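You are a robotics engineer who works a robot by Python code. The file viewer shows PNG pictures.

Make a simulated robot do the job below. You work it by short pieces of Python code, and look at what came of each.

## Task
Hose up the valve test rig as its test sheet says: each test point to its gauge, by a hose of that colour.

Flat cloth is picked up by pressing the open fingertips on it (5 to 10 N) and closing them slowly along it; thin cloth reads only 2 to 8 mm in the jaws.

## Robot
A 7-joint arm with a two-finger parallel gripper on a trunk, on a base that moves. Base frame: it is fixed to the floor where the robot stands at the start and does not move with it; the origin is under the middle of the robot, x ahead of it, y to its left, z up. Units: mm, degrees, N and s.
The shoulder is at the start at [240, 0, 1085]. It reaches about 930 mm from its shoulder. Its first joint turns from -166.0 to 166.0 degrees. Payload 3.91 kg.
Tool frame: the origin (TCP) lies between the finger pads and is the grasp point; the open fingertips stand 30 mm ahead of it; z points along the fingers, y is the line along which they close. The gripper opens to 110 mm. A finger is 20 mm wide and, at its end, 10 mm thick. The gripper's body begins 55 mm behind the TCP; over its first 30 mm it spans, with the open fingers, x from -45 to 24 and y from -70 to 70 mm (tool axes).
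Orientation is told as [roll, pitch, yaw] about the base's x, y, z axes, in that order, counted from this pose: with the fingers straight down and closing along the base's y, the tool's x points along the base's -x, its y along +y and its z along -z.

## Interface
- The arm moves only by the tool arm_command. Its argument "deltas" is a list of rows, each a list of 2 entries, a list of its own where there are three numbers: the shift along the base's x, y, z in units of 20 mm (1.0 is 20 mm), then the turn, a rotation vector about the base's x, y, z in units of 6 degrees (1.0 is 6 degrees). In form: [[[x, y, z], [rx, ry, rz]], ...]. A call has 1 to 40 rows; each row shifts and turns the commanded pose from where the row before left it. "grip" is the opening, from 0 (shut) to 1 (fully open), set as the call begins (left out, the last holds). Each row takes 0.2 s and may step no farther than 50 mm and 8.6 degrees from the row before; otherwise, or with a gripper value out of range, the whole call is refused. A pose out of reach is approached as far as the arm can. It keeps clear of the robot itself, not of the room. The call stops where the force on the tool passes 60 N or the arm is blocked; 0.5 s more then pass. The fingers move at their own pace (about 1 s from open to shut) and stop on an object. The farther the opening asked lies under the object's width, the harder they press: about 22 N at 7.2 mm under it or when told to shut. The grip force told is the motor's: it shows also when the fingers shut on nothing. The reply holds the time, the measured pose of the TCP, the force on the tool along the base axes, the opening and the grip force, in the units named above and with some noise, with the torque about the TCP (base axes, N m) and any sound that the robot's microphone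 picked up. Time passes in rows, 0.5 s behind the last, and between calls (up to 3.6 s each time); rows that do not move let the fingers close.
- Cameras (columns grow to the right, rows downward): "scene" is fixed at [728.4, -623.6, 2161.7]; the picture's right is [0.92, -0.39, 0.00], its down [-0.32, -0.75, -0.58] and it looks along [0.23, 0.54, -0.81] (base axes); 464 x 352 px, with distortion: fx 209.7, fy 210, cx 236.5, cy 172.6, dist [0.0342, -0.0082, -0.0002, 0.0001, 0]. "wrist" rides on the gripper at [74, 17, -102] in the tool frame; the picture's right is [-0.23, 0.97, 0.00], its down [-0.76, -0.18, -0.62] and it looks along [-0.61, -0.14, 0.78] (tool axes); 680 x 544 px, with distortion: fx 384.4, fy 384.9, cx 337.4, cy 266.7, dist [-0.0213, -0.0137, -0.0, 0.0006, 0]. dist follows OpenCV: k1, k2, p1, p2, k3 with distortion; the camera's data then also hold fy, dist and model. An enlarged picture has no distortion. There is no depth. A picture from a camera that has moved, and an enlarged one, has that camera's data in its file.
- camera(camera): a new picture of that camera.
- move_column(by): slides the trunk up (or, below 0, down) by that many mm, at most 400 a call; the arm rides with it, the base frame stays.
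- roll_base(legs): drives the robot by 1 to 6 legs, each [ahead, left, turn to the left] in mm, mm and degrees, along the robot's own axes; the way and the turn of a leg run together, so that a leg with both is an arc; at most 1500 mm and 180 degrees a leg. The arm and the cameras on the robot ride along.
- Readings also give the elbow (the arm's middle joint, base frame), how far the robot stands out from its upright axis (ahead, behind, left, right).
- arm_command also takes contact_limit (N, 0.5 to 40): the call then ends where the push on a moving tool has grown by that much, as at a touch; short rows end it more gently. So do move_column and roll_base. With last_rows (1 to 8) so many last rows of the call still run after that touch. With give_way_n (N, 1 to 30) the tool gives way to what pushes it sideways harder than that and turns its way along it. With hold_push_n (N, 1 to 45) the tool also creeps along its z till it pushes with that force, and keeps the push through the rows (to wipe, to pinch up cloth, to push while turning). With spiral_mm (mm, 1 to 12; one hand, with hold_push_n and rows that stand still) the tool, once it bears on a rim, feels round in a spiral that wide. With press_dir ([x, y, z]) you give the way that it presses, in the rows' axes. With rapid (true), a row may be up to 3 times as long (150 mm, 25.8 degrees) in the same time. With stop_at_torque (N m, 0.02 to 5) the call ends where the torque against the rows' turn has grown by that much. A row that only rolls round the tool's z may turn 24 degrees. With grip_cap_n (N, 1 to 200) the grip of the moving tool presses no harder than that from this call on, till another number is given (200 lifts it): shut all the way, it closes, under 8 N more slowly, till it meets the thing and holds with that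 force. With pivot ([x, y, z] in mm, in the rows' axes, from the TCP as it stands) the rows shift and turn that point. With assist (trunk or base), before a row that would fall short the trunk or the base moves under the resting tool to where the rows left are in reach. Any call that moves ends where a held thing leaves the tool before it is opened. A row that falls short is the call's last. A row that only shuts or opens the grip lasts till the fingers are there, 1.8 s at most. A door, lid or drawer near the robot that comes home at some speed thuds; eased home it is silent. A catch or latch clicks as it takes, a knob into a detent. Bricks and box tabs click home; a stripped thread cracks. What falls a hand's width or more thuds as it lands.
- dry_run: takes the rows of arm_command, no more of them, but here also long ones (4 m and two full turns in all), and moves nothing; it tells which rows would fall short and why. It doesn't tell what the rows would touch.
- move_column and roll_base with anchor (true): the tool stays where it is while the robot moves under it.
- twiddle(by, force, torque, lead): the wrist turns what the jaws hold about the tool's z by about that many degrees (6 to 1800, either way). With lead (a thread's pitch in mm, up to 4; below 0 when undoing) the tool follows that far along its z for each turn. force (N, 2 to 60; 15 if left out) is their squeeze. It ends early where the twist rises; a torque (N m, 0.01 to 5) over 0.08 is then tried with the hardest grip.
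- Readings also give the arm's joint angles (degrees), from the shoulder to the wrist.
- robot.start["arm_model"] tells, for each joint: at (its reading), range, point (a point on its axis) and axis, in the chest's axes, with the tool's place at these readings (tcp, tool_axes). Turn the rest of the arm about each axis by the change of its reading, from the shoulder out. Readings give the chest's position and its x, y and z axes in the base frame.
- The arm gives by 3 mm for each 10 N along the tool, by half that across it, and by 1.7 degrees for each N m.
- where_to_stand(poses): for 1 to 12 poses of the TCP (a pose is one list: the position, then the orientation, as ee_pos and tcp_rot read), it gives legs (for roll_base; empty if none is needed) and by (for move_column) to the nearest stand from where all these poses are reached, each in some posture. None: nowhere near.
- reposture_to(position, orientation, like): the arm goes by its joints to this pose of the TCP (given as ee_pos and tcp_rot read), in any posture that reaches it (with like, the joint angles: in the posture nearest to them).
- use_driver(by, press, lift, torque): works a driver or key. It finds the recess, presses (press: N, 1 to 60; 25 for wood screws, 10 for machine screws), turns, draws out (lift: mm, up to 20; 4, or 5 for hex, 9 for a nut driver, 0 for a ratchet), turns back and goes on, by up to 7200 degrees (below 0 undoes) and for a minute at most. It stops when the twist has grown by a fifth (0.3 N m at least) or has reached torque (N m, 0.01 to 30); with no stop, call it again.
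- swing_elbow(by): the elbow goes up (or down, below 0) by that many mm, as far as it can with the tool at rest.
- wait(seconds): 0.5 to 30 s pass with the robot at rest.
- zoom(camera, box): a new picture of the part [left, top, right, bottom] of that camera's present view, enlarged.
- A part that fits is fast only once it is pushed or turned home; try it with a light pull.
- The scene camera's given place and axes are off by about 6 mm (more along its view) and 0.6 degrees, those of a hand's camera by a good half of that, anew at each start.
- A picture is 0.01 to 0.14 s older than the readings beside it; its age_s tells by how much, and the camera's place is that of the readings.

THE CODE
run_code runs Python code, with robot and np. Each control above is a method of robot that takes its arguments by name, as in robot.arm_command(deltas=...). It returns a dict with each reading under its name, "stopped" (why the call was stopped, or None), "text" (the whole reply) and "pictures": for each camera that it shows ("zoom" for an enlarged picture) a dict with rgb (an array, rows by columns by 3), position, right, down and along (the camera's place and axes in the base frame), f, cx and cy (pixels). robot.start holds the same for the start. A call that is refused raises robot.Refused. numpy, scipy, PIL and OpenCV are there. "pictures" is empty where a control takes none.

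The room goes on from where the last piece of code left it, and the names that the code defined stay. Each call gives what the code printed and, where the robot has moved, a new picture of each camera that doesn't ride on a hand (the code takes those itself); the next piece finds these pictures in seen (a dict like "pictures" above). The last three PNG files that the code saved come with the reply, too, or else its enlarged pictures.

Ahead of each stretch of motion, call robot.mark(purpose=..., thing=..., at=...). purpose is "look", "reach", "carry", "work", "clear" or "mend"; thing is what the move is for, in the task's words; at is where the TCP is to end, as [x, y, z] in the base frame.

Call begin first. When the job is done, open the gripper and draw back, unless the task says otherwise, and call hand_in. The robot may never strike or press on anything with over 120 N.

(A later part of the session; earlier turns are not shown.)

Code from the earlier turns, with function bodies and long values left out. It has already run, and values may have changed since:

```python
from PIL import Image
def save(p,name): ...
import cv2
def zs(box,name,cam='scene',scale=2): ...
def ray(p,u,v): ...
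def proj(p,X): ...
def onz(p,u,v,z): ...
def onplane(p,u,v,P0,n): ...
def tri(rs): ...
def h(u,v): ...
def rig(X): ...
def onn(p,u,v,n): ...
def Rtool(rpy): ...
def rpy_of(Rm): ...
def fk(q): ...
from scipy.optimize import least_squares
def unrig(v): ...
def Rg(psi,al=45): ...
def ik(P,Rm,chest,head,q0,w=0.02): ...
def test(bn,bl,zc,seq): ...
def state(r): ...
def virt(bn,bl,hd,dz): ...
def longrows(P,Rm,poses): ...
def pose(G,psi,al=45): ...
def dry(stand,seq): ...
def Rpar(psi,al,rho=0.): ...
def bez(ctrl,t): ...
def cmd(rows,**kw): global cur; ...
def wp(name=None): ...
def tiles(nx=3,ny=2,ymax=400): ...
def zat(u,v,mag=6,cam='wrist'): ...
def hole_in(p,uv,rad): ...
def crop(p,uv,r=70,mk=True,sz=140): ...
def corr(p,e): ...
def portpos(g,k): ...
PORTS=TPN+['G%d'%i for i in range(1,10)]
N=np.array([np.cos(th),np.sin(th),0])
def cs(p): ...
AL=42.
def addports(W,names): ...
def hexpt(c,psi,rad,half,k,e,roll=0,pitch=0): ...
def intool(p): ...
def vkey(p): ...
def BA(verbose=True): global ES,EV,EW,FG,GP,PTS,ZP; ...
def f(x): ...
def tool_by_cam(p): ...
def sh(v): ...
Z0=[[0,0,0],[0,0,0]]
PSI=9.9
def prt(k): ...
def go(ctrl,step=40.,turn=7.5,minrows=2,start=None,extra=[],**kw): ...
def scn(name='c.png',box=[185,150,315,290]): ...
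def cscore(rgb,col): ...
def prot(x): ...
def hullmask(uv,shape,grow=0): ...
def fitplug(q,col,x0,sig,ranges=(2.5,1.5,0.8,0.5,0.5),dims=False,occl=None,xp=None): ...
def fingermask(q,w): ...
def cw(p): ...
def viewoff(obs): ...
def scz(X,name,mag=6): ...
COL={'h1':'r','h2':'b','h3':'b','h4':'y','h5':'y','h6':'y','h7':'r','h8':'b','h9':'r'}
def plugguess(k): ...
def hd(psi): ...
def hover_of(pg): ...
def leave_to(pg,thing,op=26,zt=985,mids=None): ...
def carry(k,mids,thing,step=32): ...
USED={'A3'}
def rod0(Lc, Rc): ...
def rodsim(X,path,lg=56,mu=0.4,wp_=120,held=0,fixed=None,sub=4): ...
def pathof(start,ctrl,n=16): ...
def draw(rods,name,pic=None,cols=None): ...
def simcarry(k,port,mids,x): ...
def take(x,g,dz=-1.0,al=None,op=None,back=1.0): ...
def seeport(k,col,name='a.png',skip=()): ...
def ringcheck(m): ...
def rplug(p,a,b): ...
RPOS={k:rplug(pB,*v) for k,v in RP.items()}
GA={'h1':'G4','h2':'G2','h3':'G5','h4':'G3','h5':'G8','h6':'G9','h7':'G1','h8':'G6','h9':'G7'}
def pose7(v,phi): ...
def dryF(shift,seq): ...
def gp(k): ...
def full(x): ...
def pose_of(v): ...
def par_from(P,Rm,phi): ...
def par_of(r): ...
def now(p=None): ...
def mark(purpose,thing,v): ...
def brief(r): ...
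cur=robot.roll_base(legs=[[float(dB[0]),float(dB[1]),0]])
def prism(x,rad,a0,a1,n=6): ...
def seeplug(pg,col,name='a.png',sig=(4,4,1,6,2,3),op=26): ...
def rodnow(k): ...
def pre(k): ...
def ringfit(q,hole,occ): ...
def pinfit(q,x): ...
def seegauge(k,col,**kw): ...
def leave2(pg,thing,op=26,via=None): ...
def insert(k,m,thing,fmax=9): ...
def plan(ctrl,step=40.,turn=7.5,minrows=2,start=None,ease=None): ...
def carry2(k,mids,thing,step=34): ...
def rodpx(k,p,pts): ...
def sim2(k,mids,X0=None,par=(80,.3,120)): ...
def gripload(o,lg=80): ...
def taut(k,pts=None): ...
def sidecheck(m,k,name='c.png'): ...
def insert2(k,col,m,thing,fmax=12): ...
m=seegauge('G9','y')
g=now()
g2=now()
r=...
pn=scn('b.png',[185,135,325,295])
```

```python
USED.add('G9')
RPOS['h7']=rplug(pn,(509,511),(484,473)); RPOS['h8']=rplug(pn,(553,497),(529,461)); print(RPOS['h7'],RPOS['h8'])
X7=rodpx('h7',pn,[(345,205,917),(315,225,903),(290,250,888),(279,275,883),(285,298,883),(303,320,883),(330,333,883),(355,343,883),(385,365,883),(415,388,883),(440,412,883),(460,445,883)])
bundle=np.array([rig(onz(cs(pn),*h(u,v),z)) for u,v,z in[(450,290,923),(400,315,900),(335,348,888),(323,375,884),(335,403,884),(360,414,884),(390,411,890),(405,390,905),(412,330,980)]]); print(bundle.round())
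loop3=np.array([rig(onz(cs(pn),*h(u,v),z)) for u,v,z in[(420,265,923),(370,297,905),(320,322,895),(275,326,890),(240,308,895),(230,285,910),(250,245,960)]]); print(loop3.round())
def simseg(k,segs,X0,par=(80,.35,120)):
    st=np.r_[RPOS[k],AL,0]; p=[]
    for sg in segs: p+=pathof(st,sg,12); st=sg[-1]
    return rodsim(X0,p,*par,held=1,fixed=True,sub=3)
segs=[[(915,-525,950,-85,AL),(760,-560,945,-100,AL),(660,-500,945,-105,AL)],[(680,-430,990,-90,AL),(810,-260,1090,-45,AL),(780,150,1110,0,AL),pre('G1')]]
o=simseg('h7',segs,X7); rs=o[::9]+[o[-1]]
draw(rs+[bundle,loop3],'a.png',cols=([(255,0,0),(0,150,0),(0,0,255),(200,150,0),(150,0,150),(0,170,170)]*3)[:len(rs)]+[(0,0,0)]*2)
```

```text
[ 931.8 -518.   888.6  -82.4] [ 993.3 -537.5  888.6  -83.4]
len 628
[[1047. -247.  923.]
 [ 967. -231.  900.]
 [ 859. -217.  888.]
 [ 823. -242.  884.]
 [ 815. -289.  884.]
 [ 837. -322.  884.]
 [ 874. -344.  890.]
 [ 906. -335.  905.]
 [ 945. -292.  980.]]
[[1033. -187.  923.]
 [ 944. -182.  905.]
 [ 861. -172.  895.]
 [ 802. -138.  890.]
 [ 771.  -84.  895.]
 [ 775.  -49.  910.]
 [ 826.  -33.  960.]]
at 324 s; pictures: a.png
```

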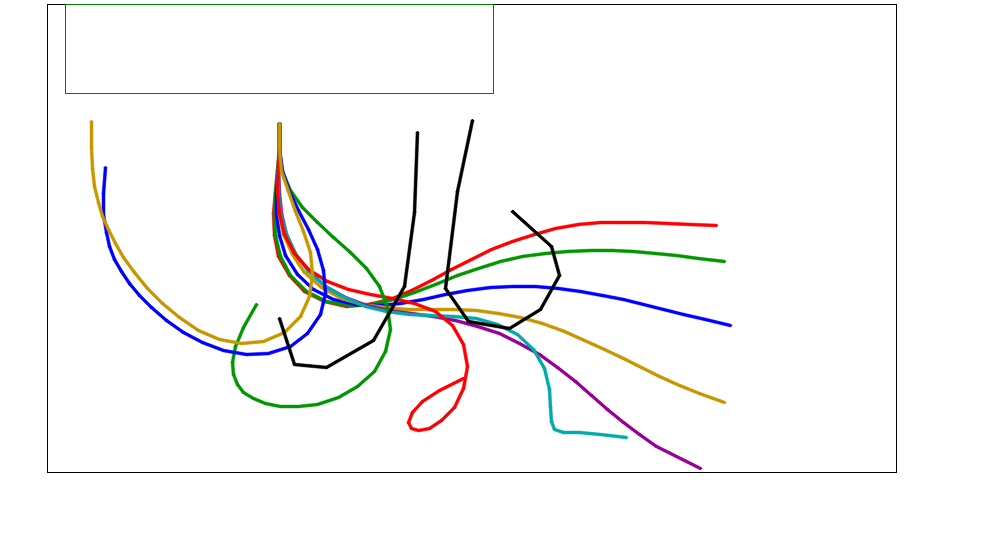

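```python
GC={GA[k]:COL[k] for k in GA}
def neigh(W,k):
    obs=[]; ims=[]
    for kk in PORTS[9:]:
        if kk==k or kk not in USED: continue
        C=prt(kk)-[14.5,0,0]; u=proj(cw(W),unrig(C))[0]
        if not(45<u[0]<635 and 45<u[1]<330): continue
        p=zat(*u,mag=3.0); q=cw(p); best=None
        for d in[(0,0),(2,0),(-2,0),(0,2),(0,-2)]:
            try: x,inf=fitplug(q,GC[kk],np.r_[C+[d[0],d[1],0],PSI,0,0],[3,3,1.5,1.5,1.5,5],xp=np.r_[C,PSI,0,0])
            except Exception: continue
            if best is None or inf['good']>best[1]['good']: best=(x,inf)
        x,inf=best
        if inf['good']<60: continue
        F=x[:3]+14.5*rig(prot(x)[:,0]); obs.append((kk,'w',p,proj(q,unrig(F))[0])); ims.append(cv2.resize(inf['im'],(340,272),interpolation=cv2.INTER_AREA))
        print('   ',kk,F-prt(kk),x[3:6],inf['good'],inf['n'])
    return obs,ims
W=wp(); obs,ims=neigh(W,'G9'); Image.fromarray(np.hstack(ims)).save('a.png')
m=seegauge('G9','y',name='b.png')
p=zat(330,188,mag=2.8); F=m['x'][:3]+14.5*hd(m['x'][3]); own=('G9','w',p,proj(cw(p),unrig(F))[0])
d,rs=viewoff(obs+[own]); print(d,rs.round(2),'port - own front',prt('G9')+d-F)
```

```text
G7 [ 1.3 -1.   0.4] [ 9.6  0.5 -1.3] 131 132
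    G8 [ 0.4 -2.4  3.2] [ 9.8  0.2 -2.6] 134 135
in hand [ 1.9 -0.1  1.6] [10.2  1.6  1. ] {'n': 51.0, 'good': 45.0, 'rms': 0.16, 'cost': 5.54} holes [] off [0. 0. 0.] res None 
  hole-tip [-15.9   0.9  -1.2]
  pin: side 0.32 width 9.17 end 28.6
[ 1.3 -1.   0.4] [ 0.  -0.1 -0.  -0.   0.   0.1] port - own front [-0.1 -0.  -0. ]
at 324 s; pictures: a.png, b.png
```

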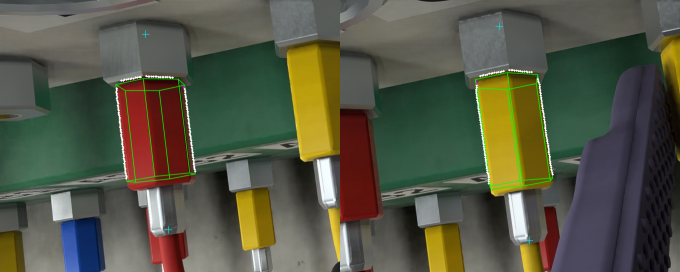

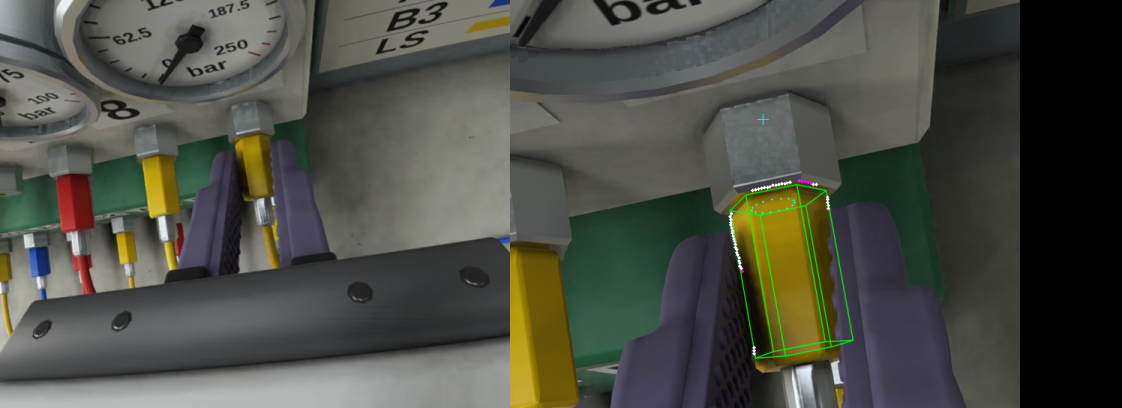

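```python
def refine(m,k):
    W=wp(); nb,_=neigh(W,k); ho=m['obs']
    if not ho: print('   no hole seen'); return m
    def f(d):
        out=[d/1.5]
        for kk,_,p,c in ho+nb:
            q=cw(p); X=portpos(GP,kk)+unrig(d); u=proj(q,X)[0]; s=np.dot(X-q['position'],q['along'])/p['f']
            if (kk,) in [(o[0],) for o in ho]: out.append((u-c)*s/0.15)
            else:
                t=proj(q,X+N)[0]-u; t/=np.linalg.norm(t); e=(u-c)*s; out.append([(e[0]*t[1]-e[1]*t[0])/0.2,(e@t)/1.5])
        return np.concatenate(out)
    s=least_squares(f,np.zeros(3)); m['hole']=prt(k)+s.x; print('   refined off',s.x,'res',s.fun[3:],'hole-tip',m['hole']-m['tip']); return m
_sg2=seegauge
def seegauge(k,col,**kw): return refine(_sg2(k,col,**kw),k)
leave2(RPOS['h7'],('yellow plug in gauge 9','free plug of the red hose from A2'),op=28,via=np.r_[930,-430,1120,-50,AL,0])
xp_,inf,g=seeplug(RPOS['h7'],'r',op=28); pn=scn('b.png',[185,135,325,295])
```

```text
t 325.1 G [1074.4 -238.7 1044.2    9.8   42.4    0.1] F [-0.5 -0.2 -0.9] w 27.6 J [-62  99  87 108 117  68 -63] el [ 688   38 1210] 
t 328.4 G [ 931.  -504.2  922.5  -82.6   42.    -0.2] F [-0.6 -0.3  0.1] w 27.6 J [-46  77  87 100  80  59  34] el [ 749  -42 1074] 
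plug [ 932.  -521.9  886.6  -80.1   -0.2   -3.5] guess [ 931.8 -518.   888.6  -82.4] {'n': 130.0, 'good': 130.0, 'rms': 0.05, 'cost': 3.97}
at 328 s; pictures: scene, a.png, b.png
```

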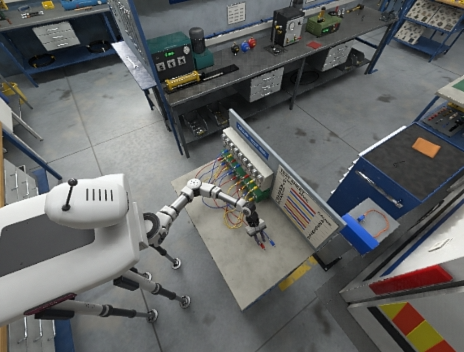

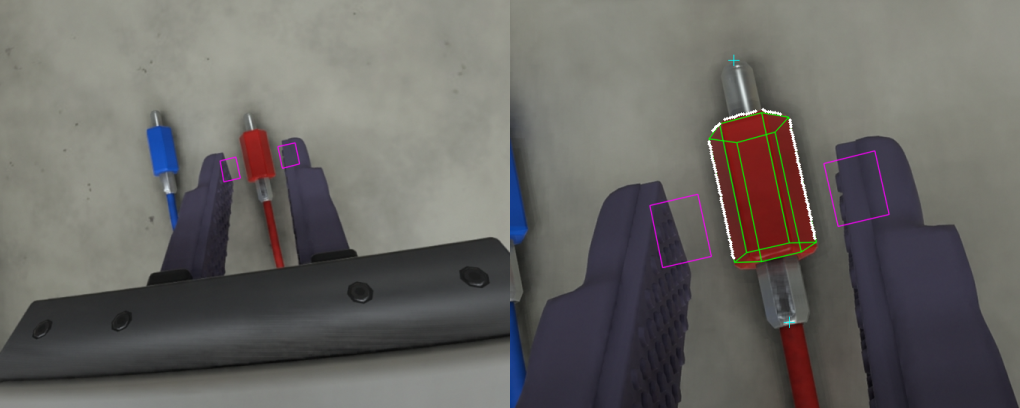

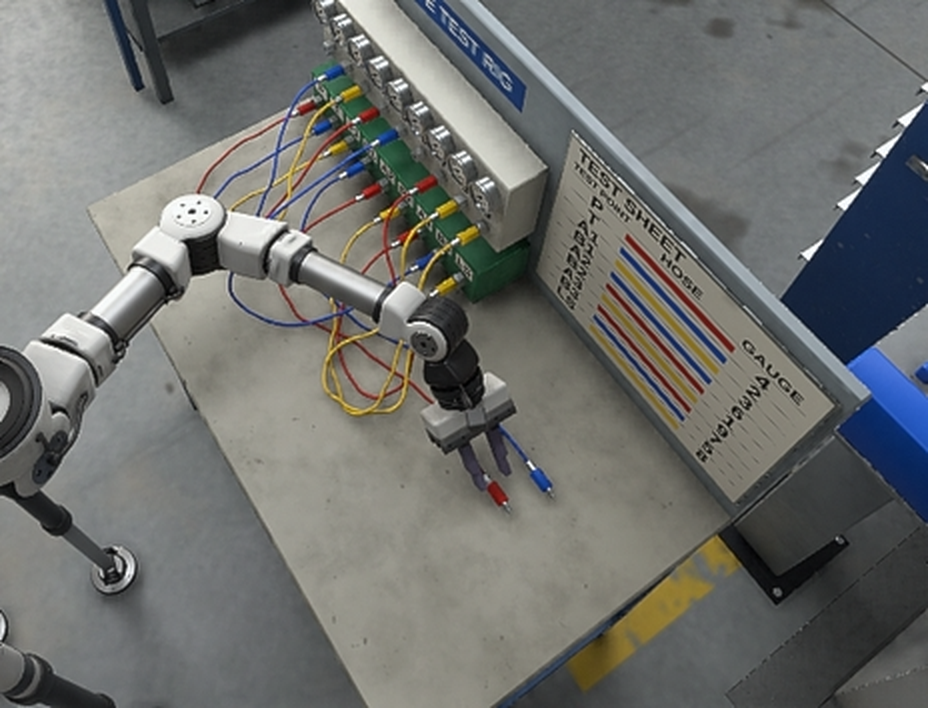

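```python
take(xp_,g,dz=-1.4,back=1.0)
A=prt('G1'); mark('carry','red hose from A2 to gauge 1',(A[0]-15,A[1],A[2],PSI,AL))
rows,vs=plan([(925,-527,965,-82,AL),(720,-575,945,-100,AL),(665,-490,950,-105,AL)],step=30,turn=7,ease=5)
d=robot.dry_run(deltas=rows)['text']; print(d); assert 'every row' in d
cmd(rows); pn=scn('b.png',[185,135,325,295]); wp('a.png');
```

```text
t 330.6 G [ 933.7 -517.4  887.6  -79.7   42.3   -0. ] F [ 0.7 -0.3  1.8] w 27.6 J [-45  75  91 100  85  54  31] el [ 746  -53 1061] 
   down [0.7 3.1 1.  0.4 0.1 0.1]
t 331.4 G [ 934.1 -517.   887.7  -79.6   42.4    0.1] F [1.3 0.2 2.4] w 16.9 J [-45  75  91 100  85  54  31] el [ 746  -53 1059] 
every row is in reach
t 333.5 G [ 826.2 -535.9  945.3  -90.5   41.7    0.1] F [-0.3 -0.   0. ] w 0.0 J [-46  79  88 116  82  58  26] el [ 749  -41 1089] stopped in row 9: the held thing left the tool stopped in row 9: the held thing left the tool; the commanded pose is now the measured one
at 333 s; pictures: scene, b.png, a.png
```

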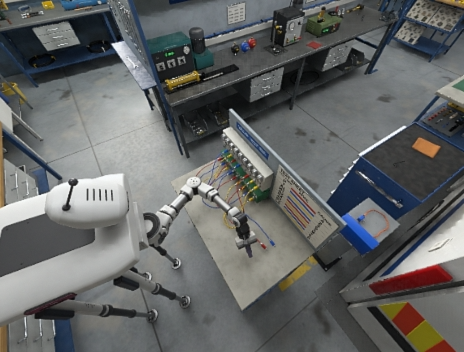

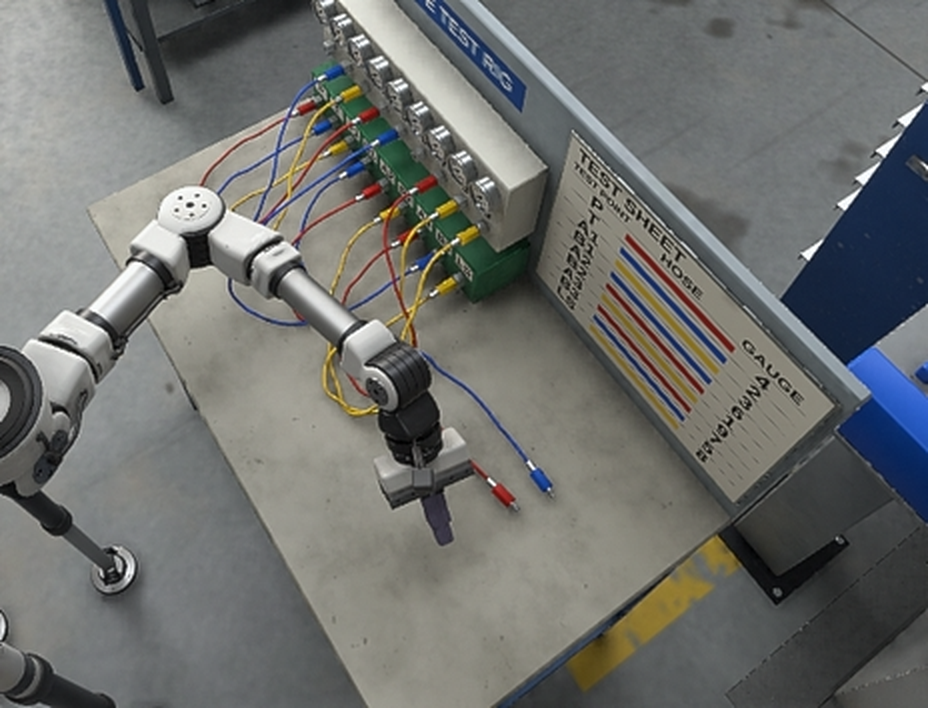

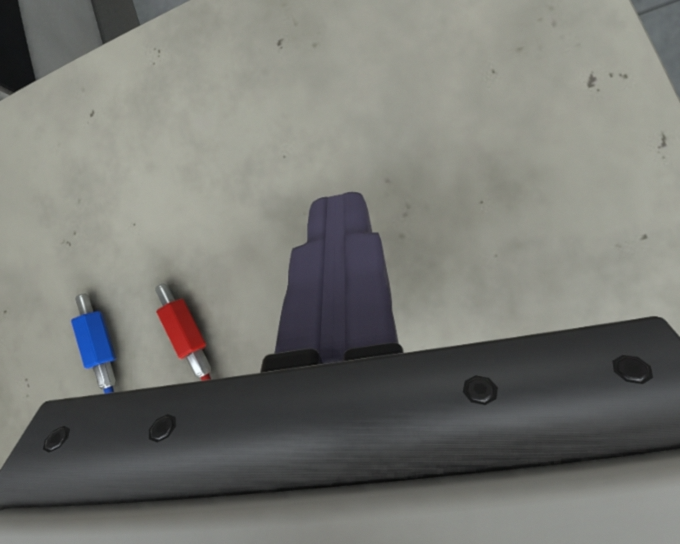

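```python
W=cw(wp()); a,b=onz(W,162,286,887.6),onz(W,205,375,887.6)
RPOS['h7']=np.r_[rig((a+b)/2),np.degrees(np.arctan2(*(a-b)[1::-1]))]; print(RPOS['h7'])
mark('mend','slipped plug of the red hose from A2',np.r_[RPOS['h7'],AL])
hv=hover_of(RPOS['h7'])
go([np.r_[hv[:3]+[-20,0,25],hv[3:]],hv],grip=28/110,step=22)
xp_,inf,g=seeplug(RPOS['h7'],'r',op=28)
def take2(x,g,col,fwd=1.5):
    tg=np.r_[x[:3]+[0,0,-0.8]+fwd*hd(x[3]),x[3],AL,0]
    rows,vs=plan([tg+[0,0,20,0,0,0],tg],step=7,start=g)
    r=cmd(rows,contact_limit=4)
    x2,inf,g1=seeplug(np.r_[x[:4]],col,name='c.png',op=28)
    e=x2[:3]+fwd*hd(x2[3])-g1[:3]; print('   off',e)
    if np.hypot(*e[:2])>5: raise RuntimeError('off')
    dz=0 if rig(r['force'])[2]>1.5 else -0.8
    cmd([sh((e[0],e[1],dz))]); r=cmd([Z0],grip=0)
    if not 14<r['width']<18.6: raise RuntimeError('width %s'%r['width'])
    g1=now(); q=cw(zat(330,215,mag=3.2)); a=hd(g1[3])
    x3,inf=fitplug(q,col,np.r_[g1[:3]-fwd*a+[0,0,1.5],g1[3],0,0],[3,3,0.7,0.8,2,15],occl=fingermask(q,r['width']))
    print('   held: ahead %.1f roll %.1f'%((x3[:3]-g1[:3])@a,x3[5])); Image.fromarray(inf['im']).save('c.png')
```

```text
[ 936.5 -527.1  887.6  -70.9]
t 335.2 G [ 935.8 -511.2  922.2  -71.    42.1    0.1] F [ 1.   1.4 -0.9] w 27.8 J [-47  79  90 106  90  52  16] el [ 745  -39 1086] 
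plug [ 939.6 -529.   886.5  -70.5    0.1   -3.1] guess [ 936.5 -527.1  887.6  -70.9] {'n': 130.0, 'good': 130.0, 'rms': 0.05, 'cost': 3.71}
at 335 s; pictures: scene, a.png
```

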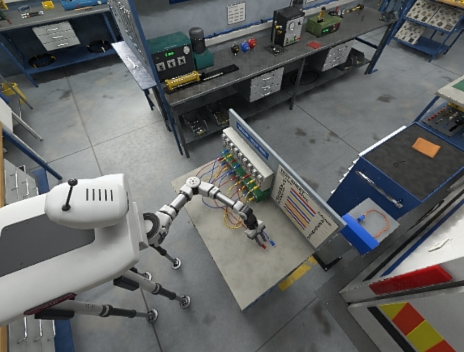

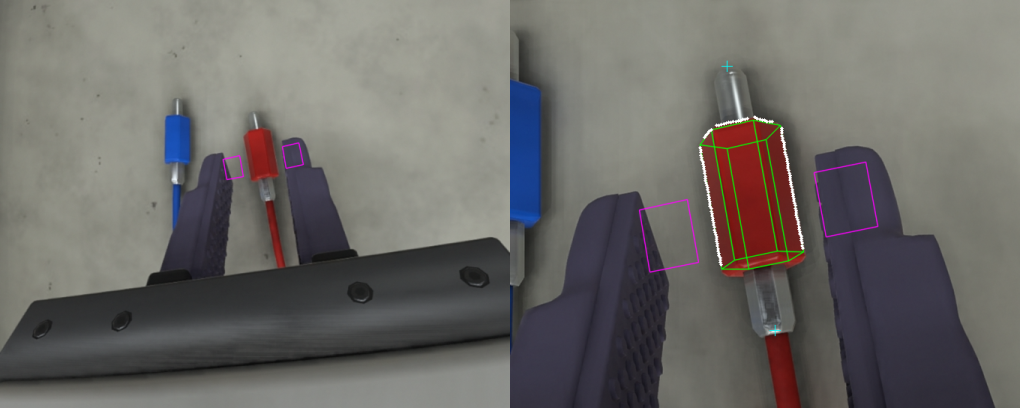

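```python
take2(xp_,g,'r')
A=prt('G1'); mark('carry','red hose from A2 to gauge 1',(A[0]-15,A[1],A[2],PSI,AL))
r=cmd([sh((0,0,d)) for d in(2,4,6,8,8,6)]); save(zat(330,215,mag=3.2),'a.png')
```

```text
t 337.4 G [ 937.9 -529.3  886.   -70.2   42.     0. ] F [ 0.7 -1.4  1. ] w 27.8 J [-44  77  93 103  93  49  15] el [ 749  -49 1070] 
plug [ 936.5 -527.9  886.4  -70.5    0.3   -3.4] guess [ 939.6 -529.   886.5  -70.5] {'n': 131.0, 'good': 130.0, 'rms': 0.06, 'cost': 4.95}
   off [0.1 0.8 0.3]
t 337.7 G [ 937.9 -529.2  886.1  -70.2   42.1    0. ] F [-0.6 -1.   4.8] w 27.9 J [-44  77  93 103  93  49  15] el [ 749  -49 1070] 
t 338.5 G [ 940.2 -527.   886.5  -70.2   42.    -0.2] F [2.1 0.3 5.9] w 16.8 J [-44  77  93 103  93  49  15] el [ 749  -49 1070] 
   held: ahead -1.8 roll -2.4
t 340.1 G [ 938.6 -527.4  919.   -70.2   41.8   -0.1] F [ 0.1  0.8 -0.5] w 16.8 J [-44  80  91 104  91  51  14] el [ 754  -52 1085]
at 340 s; pictures: scene, c.png, a.png
```

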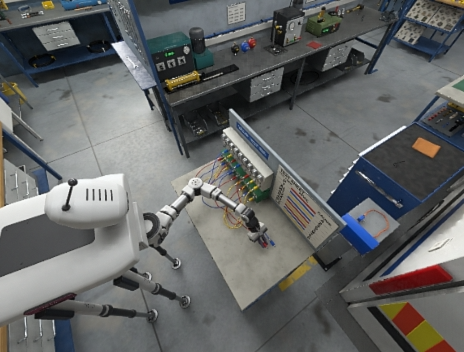

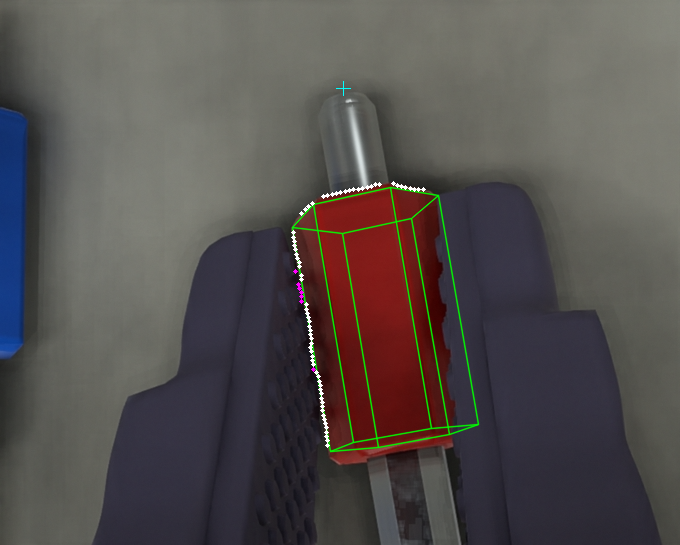

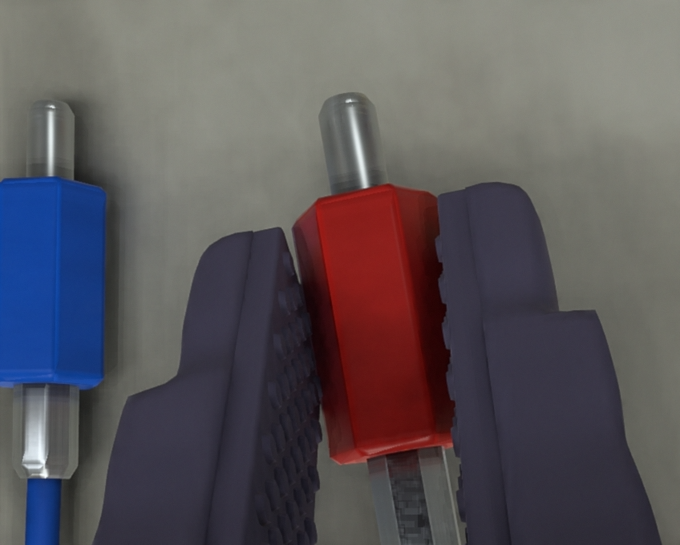

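```python
rows,vs=plan([(900,-535,955,-76,AL),(720,-565,945,-100,AL),(665,-490,950,-105,AL)],step=28,turn=7,ease=4)
d=robot.dry_run(deltas=rows)['text']; print(d); assert 'every row' in d
cmd(rows); pn=scn('b.png',[185,135,325,295]); wp('a.png');
```

```text
every row is in reach
t 343.1 G [ 665.8 -485.5  951.1 -105.    42.    -0.1] F [-0.4  0.4  0.2] w 16.8 J [-56  79  92 140  81  59  26] el [ 712   11 1082]
at 343 s; pictures: scene, b.png, a.png
```

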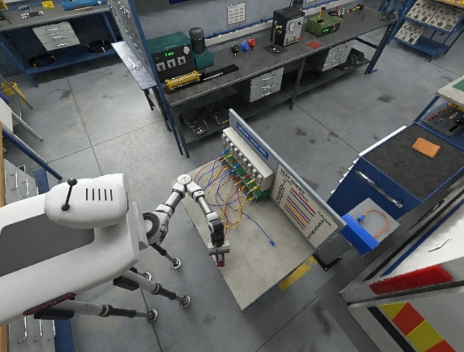

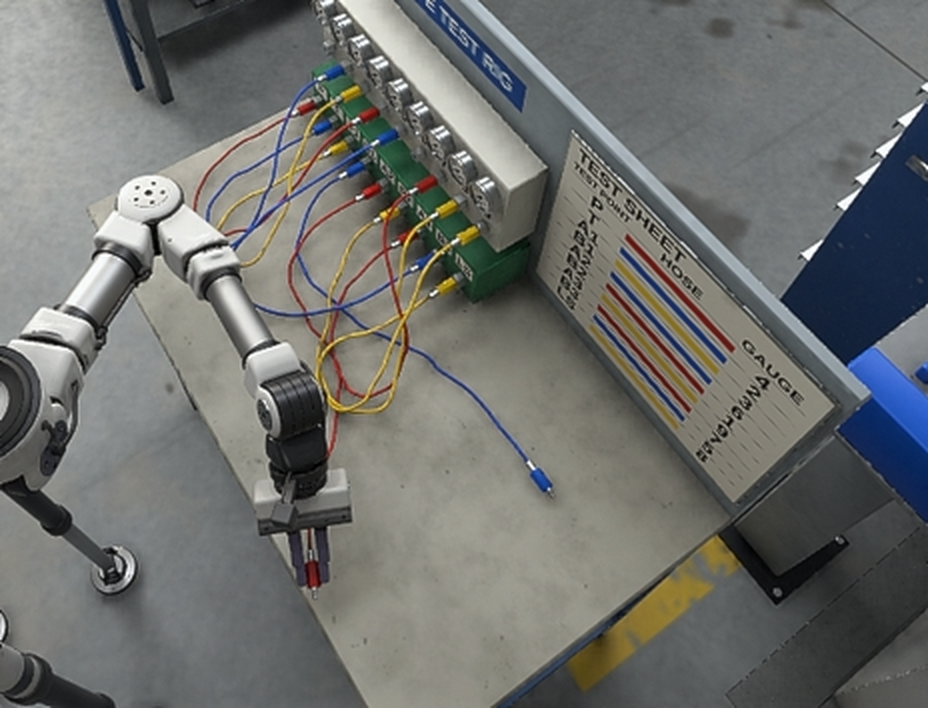

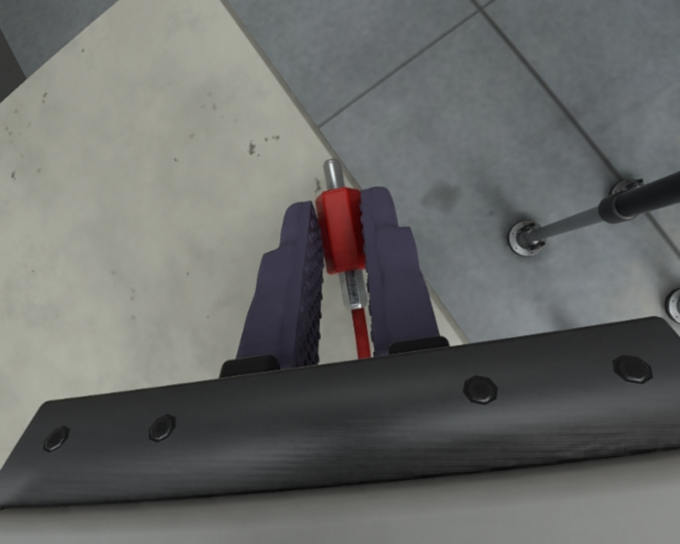

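```python
carry2('G1',[(735,-450,985,-80,AL),(800,-260,1080,-35,AL),(770,150,1110,0,AL)],'red hose from A2 to gauge 1',step=30)
m=seegauge('G1','r'); pn=scn('b.png',[185,125,325,285]); sidecheck(m,'G1')
```

```text
dn 30 31
t 349.7 G [1047.3  178.8 1043.     9.9   42.     0.3] F [ 0.  -1.  -0.8] w 15.7 J [-90  89  80  78  91  58   3] el [ 542  126 1158] 
in hand [-1.7 -0.2  1.4] [9.9 0.6 9. ] {'n': 66.0, 'good': 63.0, 'rms': 0.13, 'cost': 4.7} holes ['G1'] off [0.1 0.2 0.1] res 0.0 
  hole-tip [15.5 -0.   1.5]
  pin: side 0.21 width 6.57 end 28.8
    G2 [-1.2  1.   1.8] [10.   0.5 -2.3] 118 118
    G3 [0.5 1.9 1.9] [10.   0.1 -0.2] 139 141
   refined off [ 0.4  0.3 -0.6] res [-0.1 -0.  -0.   0.3 -0.1 -0.9] hole-tip [15.9 -0.2  0.8]
at 350 s; pictures: scene, a.png, b.png, c.png
```

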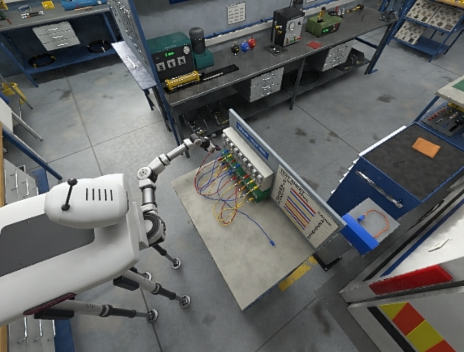

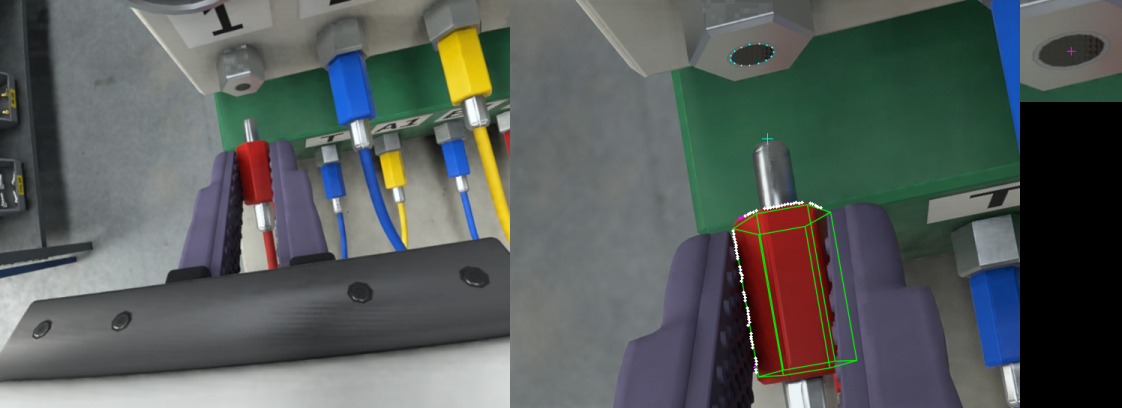

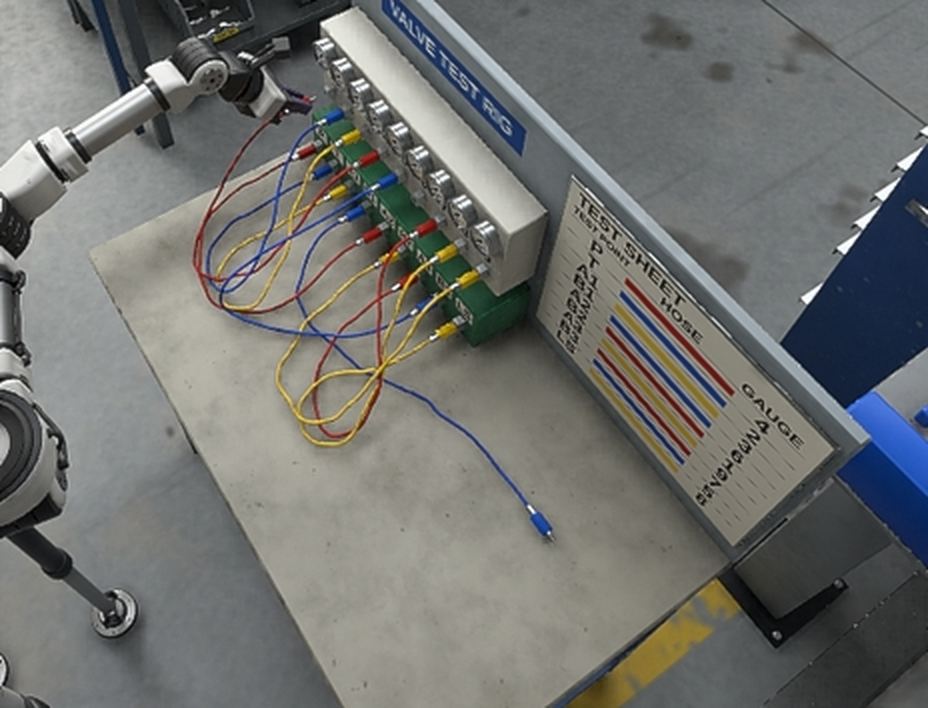

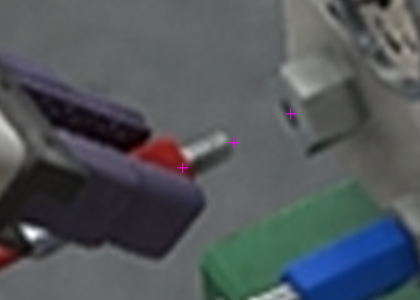

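```python
p=zat(335,222,mag=4.2); q=cw(p); g=now(); ims=[]
for ro in (10,30):
    x,inf=fitplug(q,'r',np.r_[m['x'][:4],0,ro],[3,0.6,2.5,0.8,4,8],occl=fingermask(q,cur['width'])); print(x[:3]-g[:3],x[3:6],inf['good'],inf['n'],round(inf['cost'],2)); ims.append(inf['im'][:,170:510])
Image.fromarray(np.hstack([p['rgb'][:,170:510]]+ims)).save('a.png')
```

```text
[-2.4 -0.5  3.4] [ 9.9 -0.6 11.9] 59 69 7.15
[-2.1 -0.3  3. ] [10.  1. 25.] 57 66 6.03
at 350 s; pictures: a.png
```

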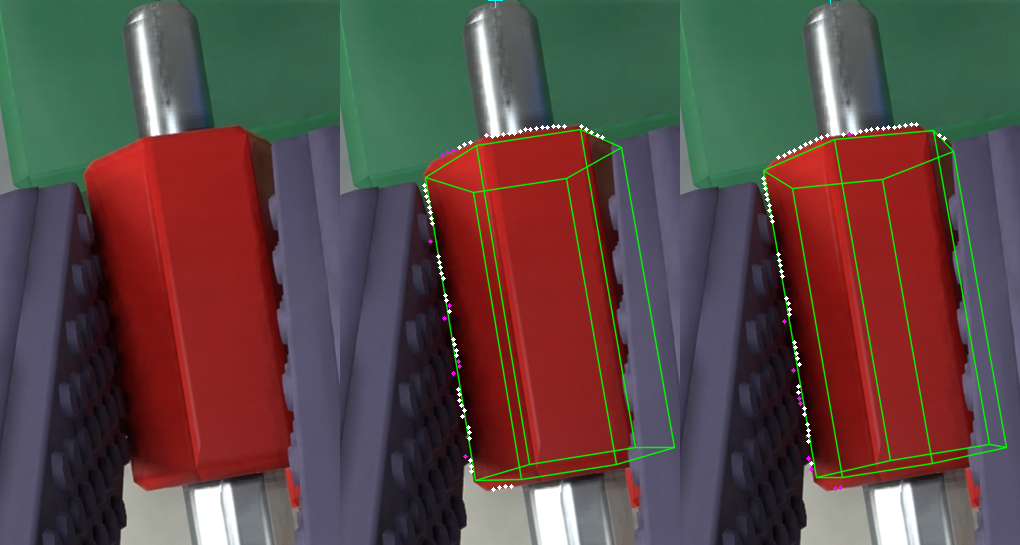

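```python
g=m['g']; dl=m['hole']-m['tip']-[0,0,1.0]; e0=np.array([dl[0]-4,dl[1],dl[2],0,0,0])
mark('work','push the red plug at gauge 1 home',g+e0+[18,0,0,0,0,0])
rows,vs=plan([g+e0*[0.4,1,1,1,1,0],g+e0],step=4,start=g); cmd(rows)
m=seegauge('G1','r'); save(zat(330,150,mag=6),'b.png'); sidecheck(m,'G1')
```

```text
t 351.0 G [1057.7  178.  1044.3    9.6   41.9    0.3] F [-0.2 -0.3  0.4] w 15.7 J [-88  90  80  75  90  58   4] el [ 553  123 1158] 
in hand [-1.6 -0.1  1.4] [ 9.7  0.8 19.8] {'n': 66.0, 'good': 64.0, 'rms': 0.12, 'cost': 4.09} holes ['G1'] off [-0.4 -0.9 -0.3] res 0.01 
  hole-tip [ 5.1 -0.5  0.2]
  pin: side 0.04 width 6.82 end 28.6
    G2 [ 0.1 -0.2  1.8] [10.1  0.8 -2.8] 118 129
    G3 [-0.2  0.8  2.4] [10.1  0.2  0.5] 139 141
   refined off [-0.4 -0.8 -0.3] res [-0.2 -0.2 -0.2 -0.9  0.1 -0.9] hole-tip [ 5.2 -0.5  0.1]
at 351 s; pictures: scene, a.png, b.png, c.png
```

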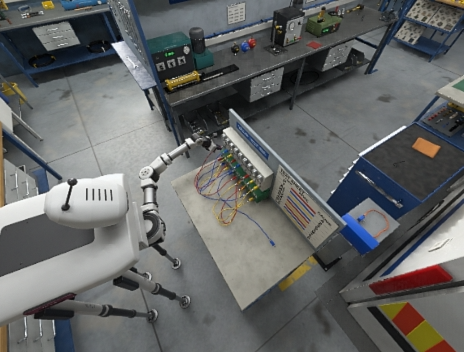

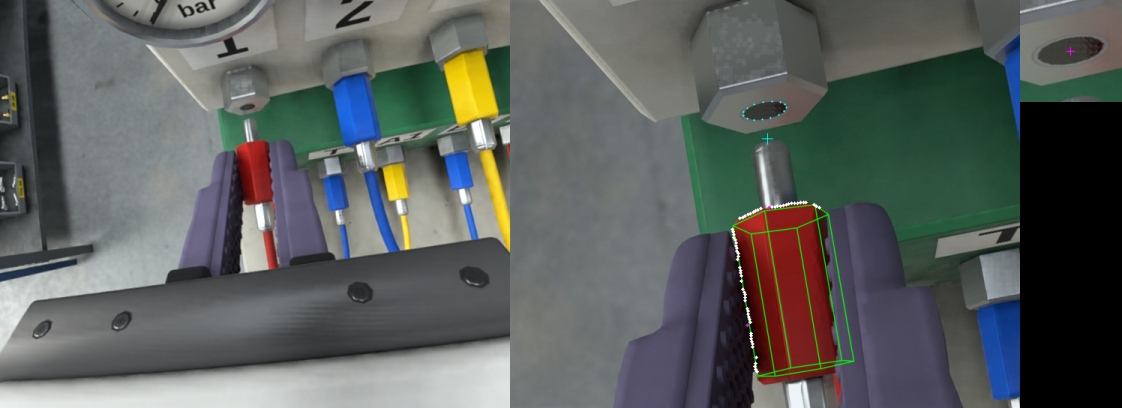

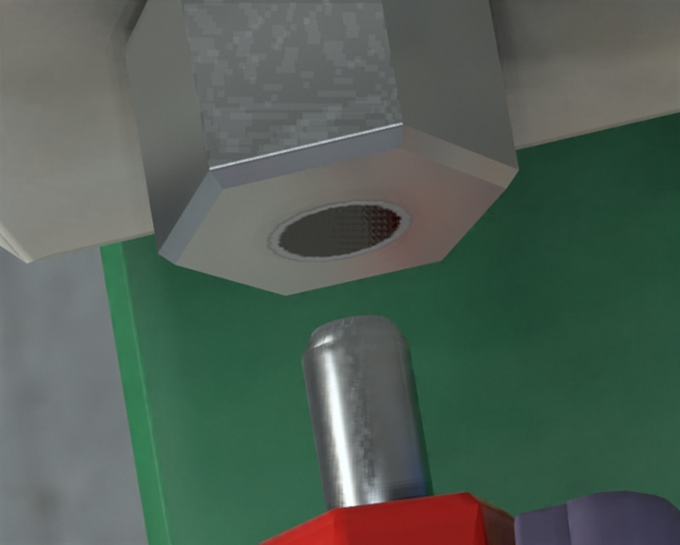

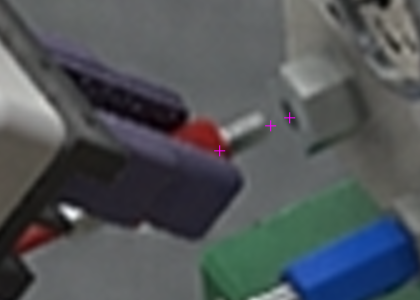

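```python
g=now()
r=cmd([sh((1.5,-0.4,-0.6))]+[sh((2,0,0))]*7+[sh((1.3,0,0))]*9,contact_limit=12); g2=now(); print(g2-g)
save(zat(330,188,mag=2.8),'a.png')
if 'snap' in r['text'] and r['stopped']:
    r=cmd([sh((-0.8,0,0))]*8,contact_limit=4.5); print(now()-g2)
pn=scn('b.png',[185,135,325,295])
```

```text
t 354.8 G [1078.6  177.5 1045.1    9.8   41.5   -0.1] F [-2.5  3.3  2.7] w 15.6 J [-84  90  80  70  90  58   5] el [ 575  116 1161] stopped in row 16: touch heard: snap
[20.   1.3  0.6  0.1 -0.6 -0.3]
t 356.2 G [1078.6  177.6 1045.1   10.    41.8   -0.1] F [1.9 1.  1.6] w 15.6 J [-84  90  80  70  90  58   5] el [ 573  113 1161] stopped in row 4: touch
[ 0.4 -0.2 -0.9  0.   0.4 -0. ]
at 356 s; pictures: scene, a.png, b.png
```

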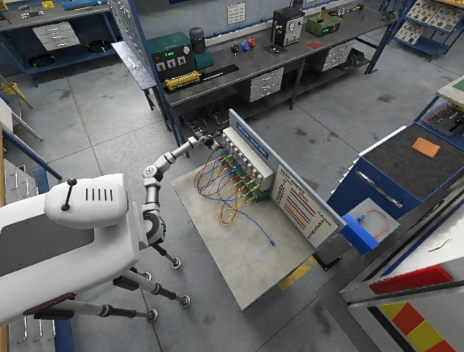

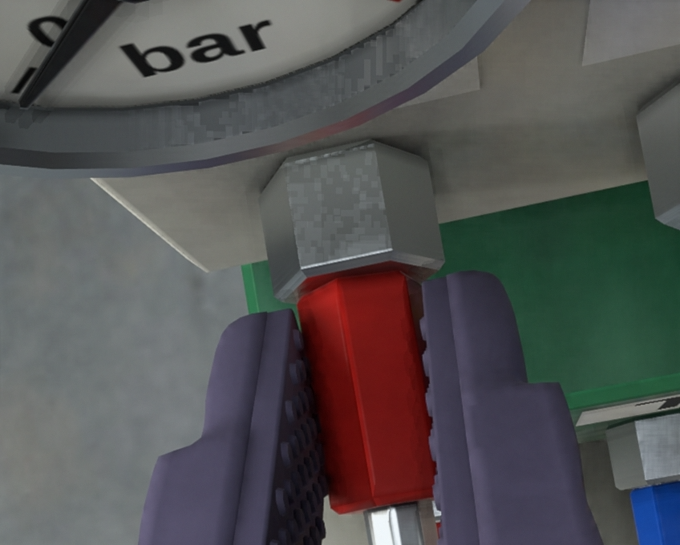

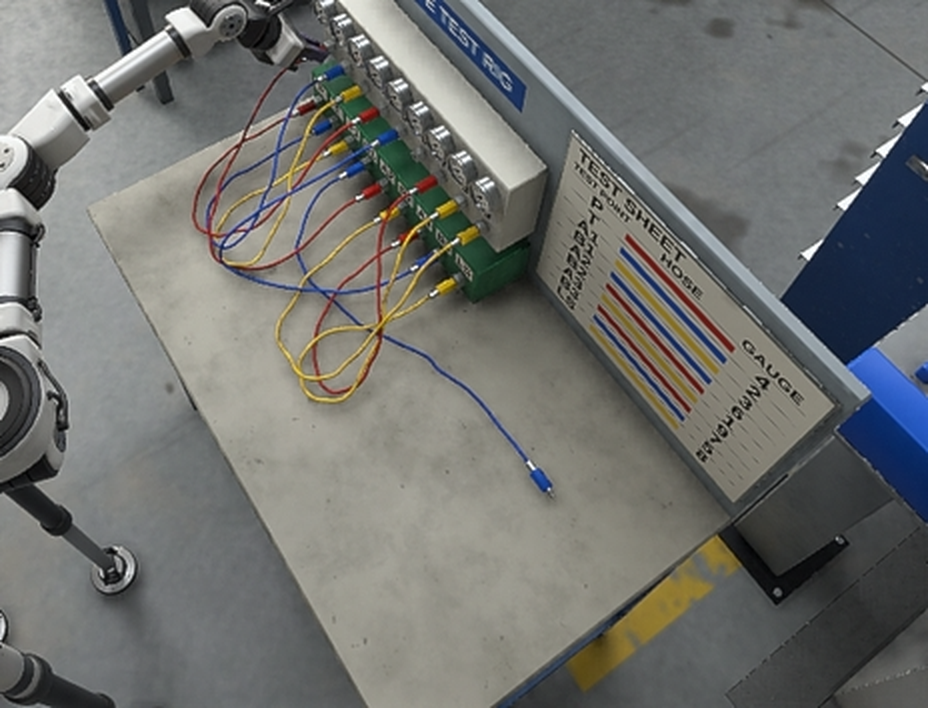

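```python
USED.add('G1')
RPOS['h8']=rplug(pn,(553,497),(529,461))
leave2(RPOS['h8'],('red plug in gauge 1','free plug of the blue hose from B1'),op=28,via=np.r_[900,-380,1170,-45,AL,0])
xp_,inf,g=seeplug(RPOS['h8'],'b',op=28); pn=scn('b.png',[185,135,325,295])
```

```text
t 356.9 G [1078.   177.1 1043.3    9.8   42.     0.2] F [-0.3  0.1  0.2] w 27.8 J [-85  90  80  71  90  58   5] el [ 573  116 1162] 
t 361.7 G [ 993.9 -523.4  923.4  -83.1   42.2    0.2] F [-0.7  0.3 -0.8] w 27.8 J [-37  77  85  84  76  61  44] el [ 772  -91 1079] 
plug [ 992.8 -540.3  886.8  -80.1    0.    -2. ] guess [ 993.3 -537.5  888.6  -83.4] {'n': 130.0, 'good': 130.0, 'rms': 0.05, 'cost': 2.83}
at 362 s; pictures: scene, a.png, b.png
```

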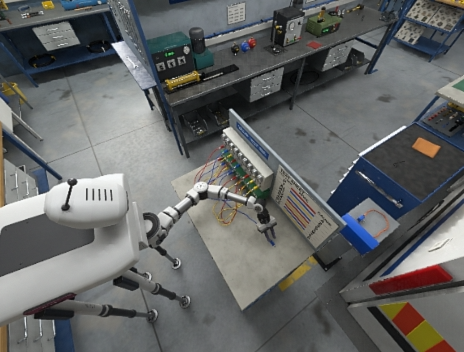

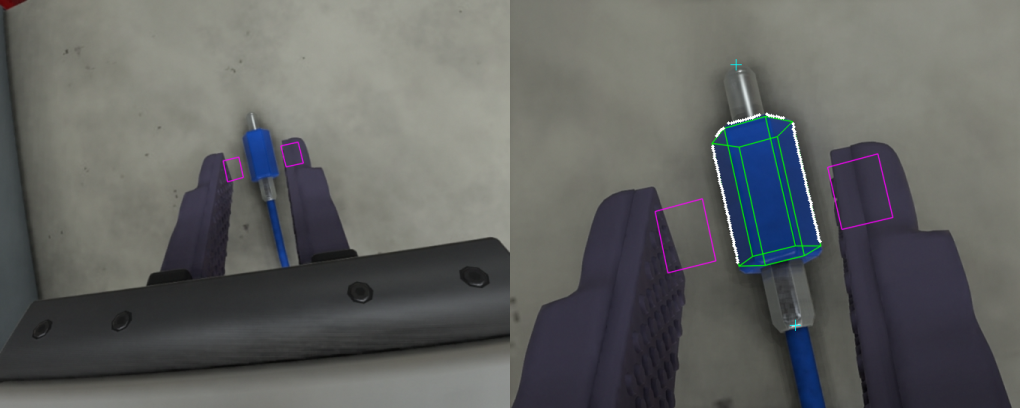

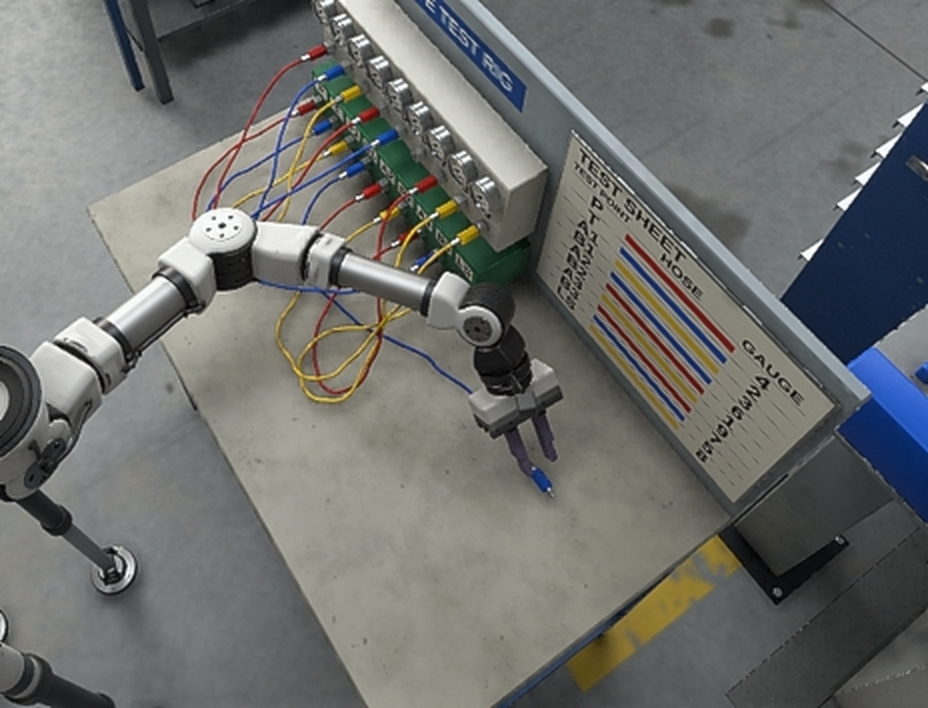

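```python
take2(xp_,g,'b',fwd=1.0)
A=prt('G6'); mark('carry','blue hose from B1 to gauge 6',(A[0]-15,A[1],A[2],PSI,AL))
r=cmd([sh((0,0,d)) for d in(2,4,6,8,8,6)])
assert r['width']>14 and not r['stopped']
rows,vs=plan([(950,-535,955,-84,AL),(730,-535,945,-100,AL),(680,-450,950,-105,AL)],step=30,turn=7,ease=4)
d=robot.dry_run(deltas=rows)['text']; print(d); assert 'every row' in d
cmd(rows); pn=scn('b.png',[185,135,325,295])
```

```text
t 364.1 G [ 993.5 -539.9  887.   -80.2   42.1    0. ] F [-0.4  0.3  1.2] w 27.9 J [-36  75  88  84  79  56  40] el [ 773  -99 1063] 
plug [ 993.5 -539.   887.1  -79.8    0.4   -0.7] guess [ 992.8 -540.3  886.8  -80.1] {'n': 131.0, 'good': 129.0, 'rms': 0.1, 'cost': 5.79}
   off [0.4 0.3 0.3]
t 364.5 G [ 993.9 -539.9  886.9  -80.2   42.2   -0. ] F [-1.5 -0.1  3.9] w 27.2 J [-36  75  88  84  79  56  41] el [ 772  -99 1063] 
t 365.2 G [ 992.3 -537.8  885.6  -80.2   42.3    0. ] F [0.3 0.1 4.7] w 16.8 J [-36  75  87  84  79  56  41] el [ 773  -98 1063] 
   held: ahead -1.0 roll -2.5
t 366.8 G [ 993.4 -539.2  919.4  -80.3   42.2   -0.1] F [ 0.2 -1.3 -0.3] w 16.8 J [-36  78  86  85  78  58  39] el [ 776 -102 1079] 
every row is in reach
t 370.0 G [ 680.  -446.3  952.3 -104.9   42.    -0.3] F [-0.4 -0.3 -0.5] w 16.8 J [-64  78  92 140  77  62  34] el [ 674   46 1082]
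at 370 s; pictures: scene, c.png, b.png
```

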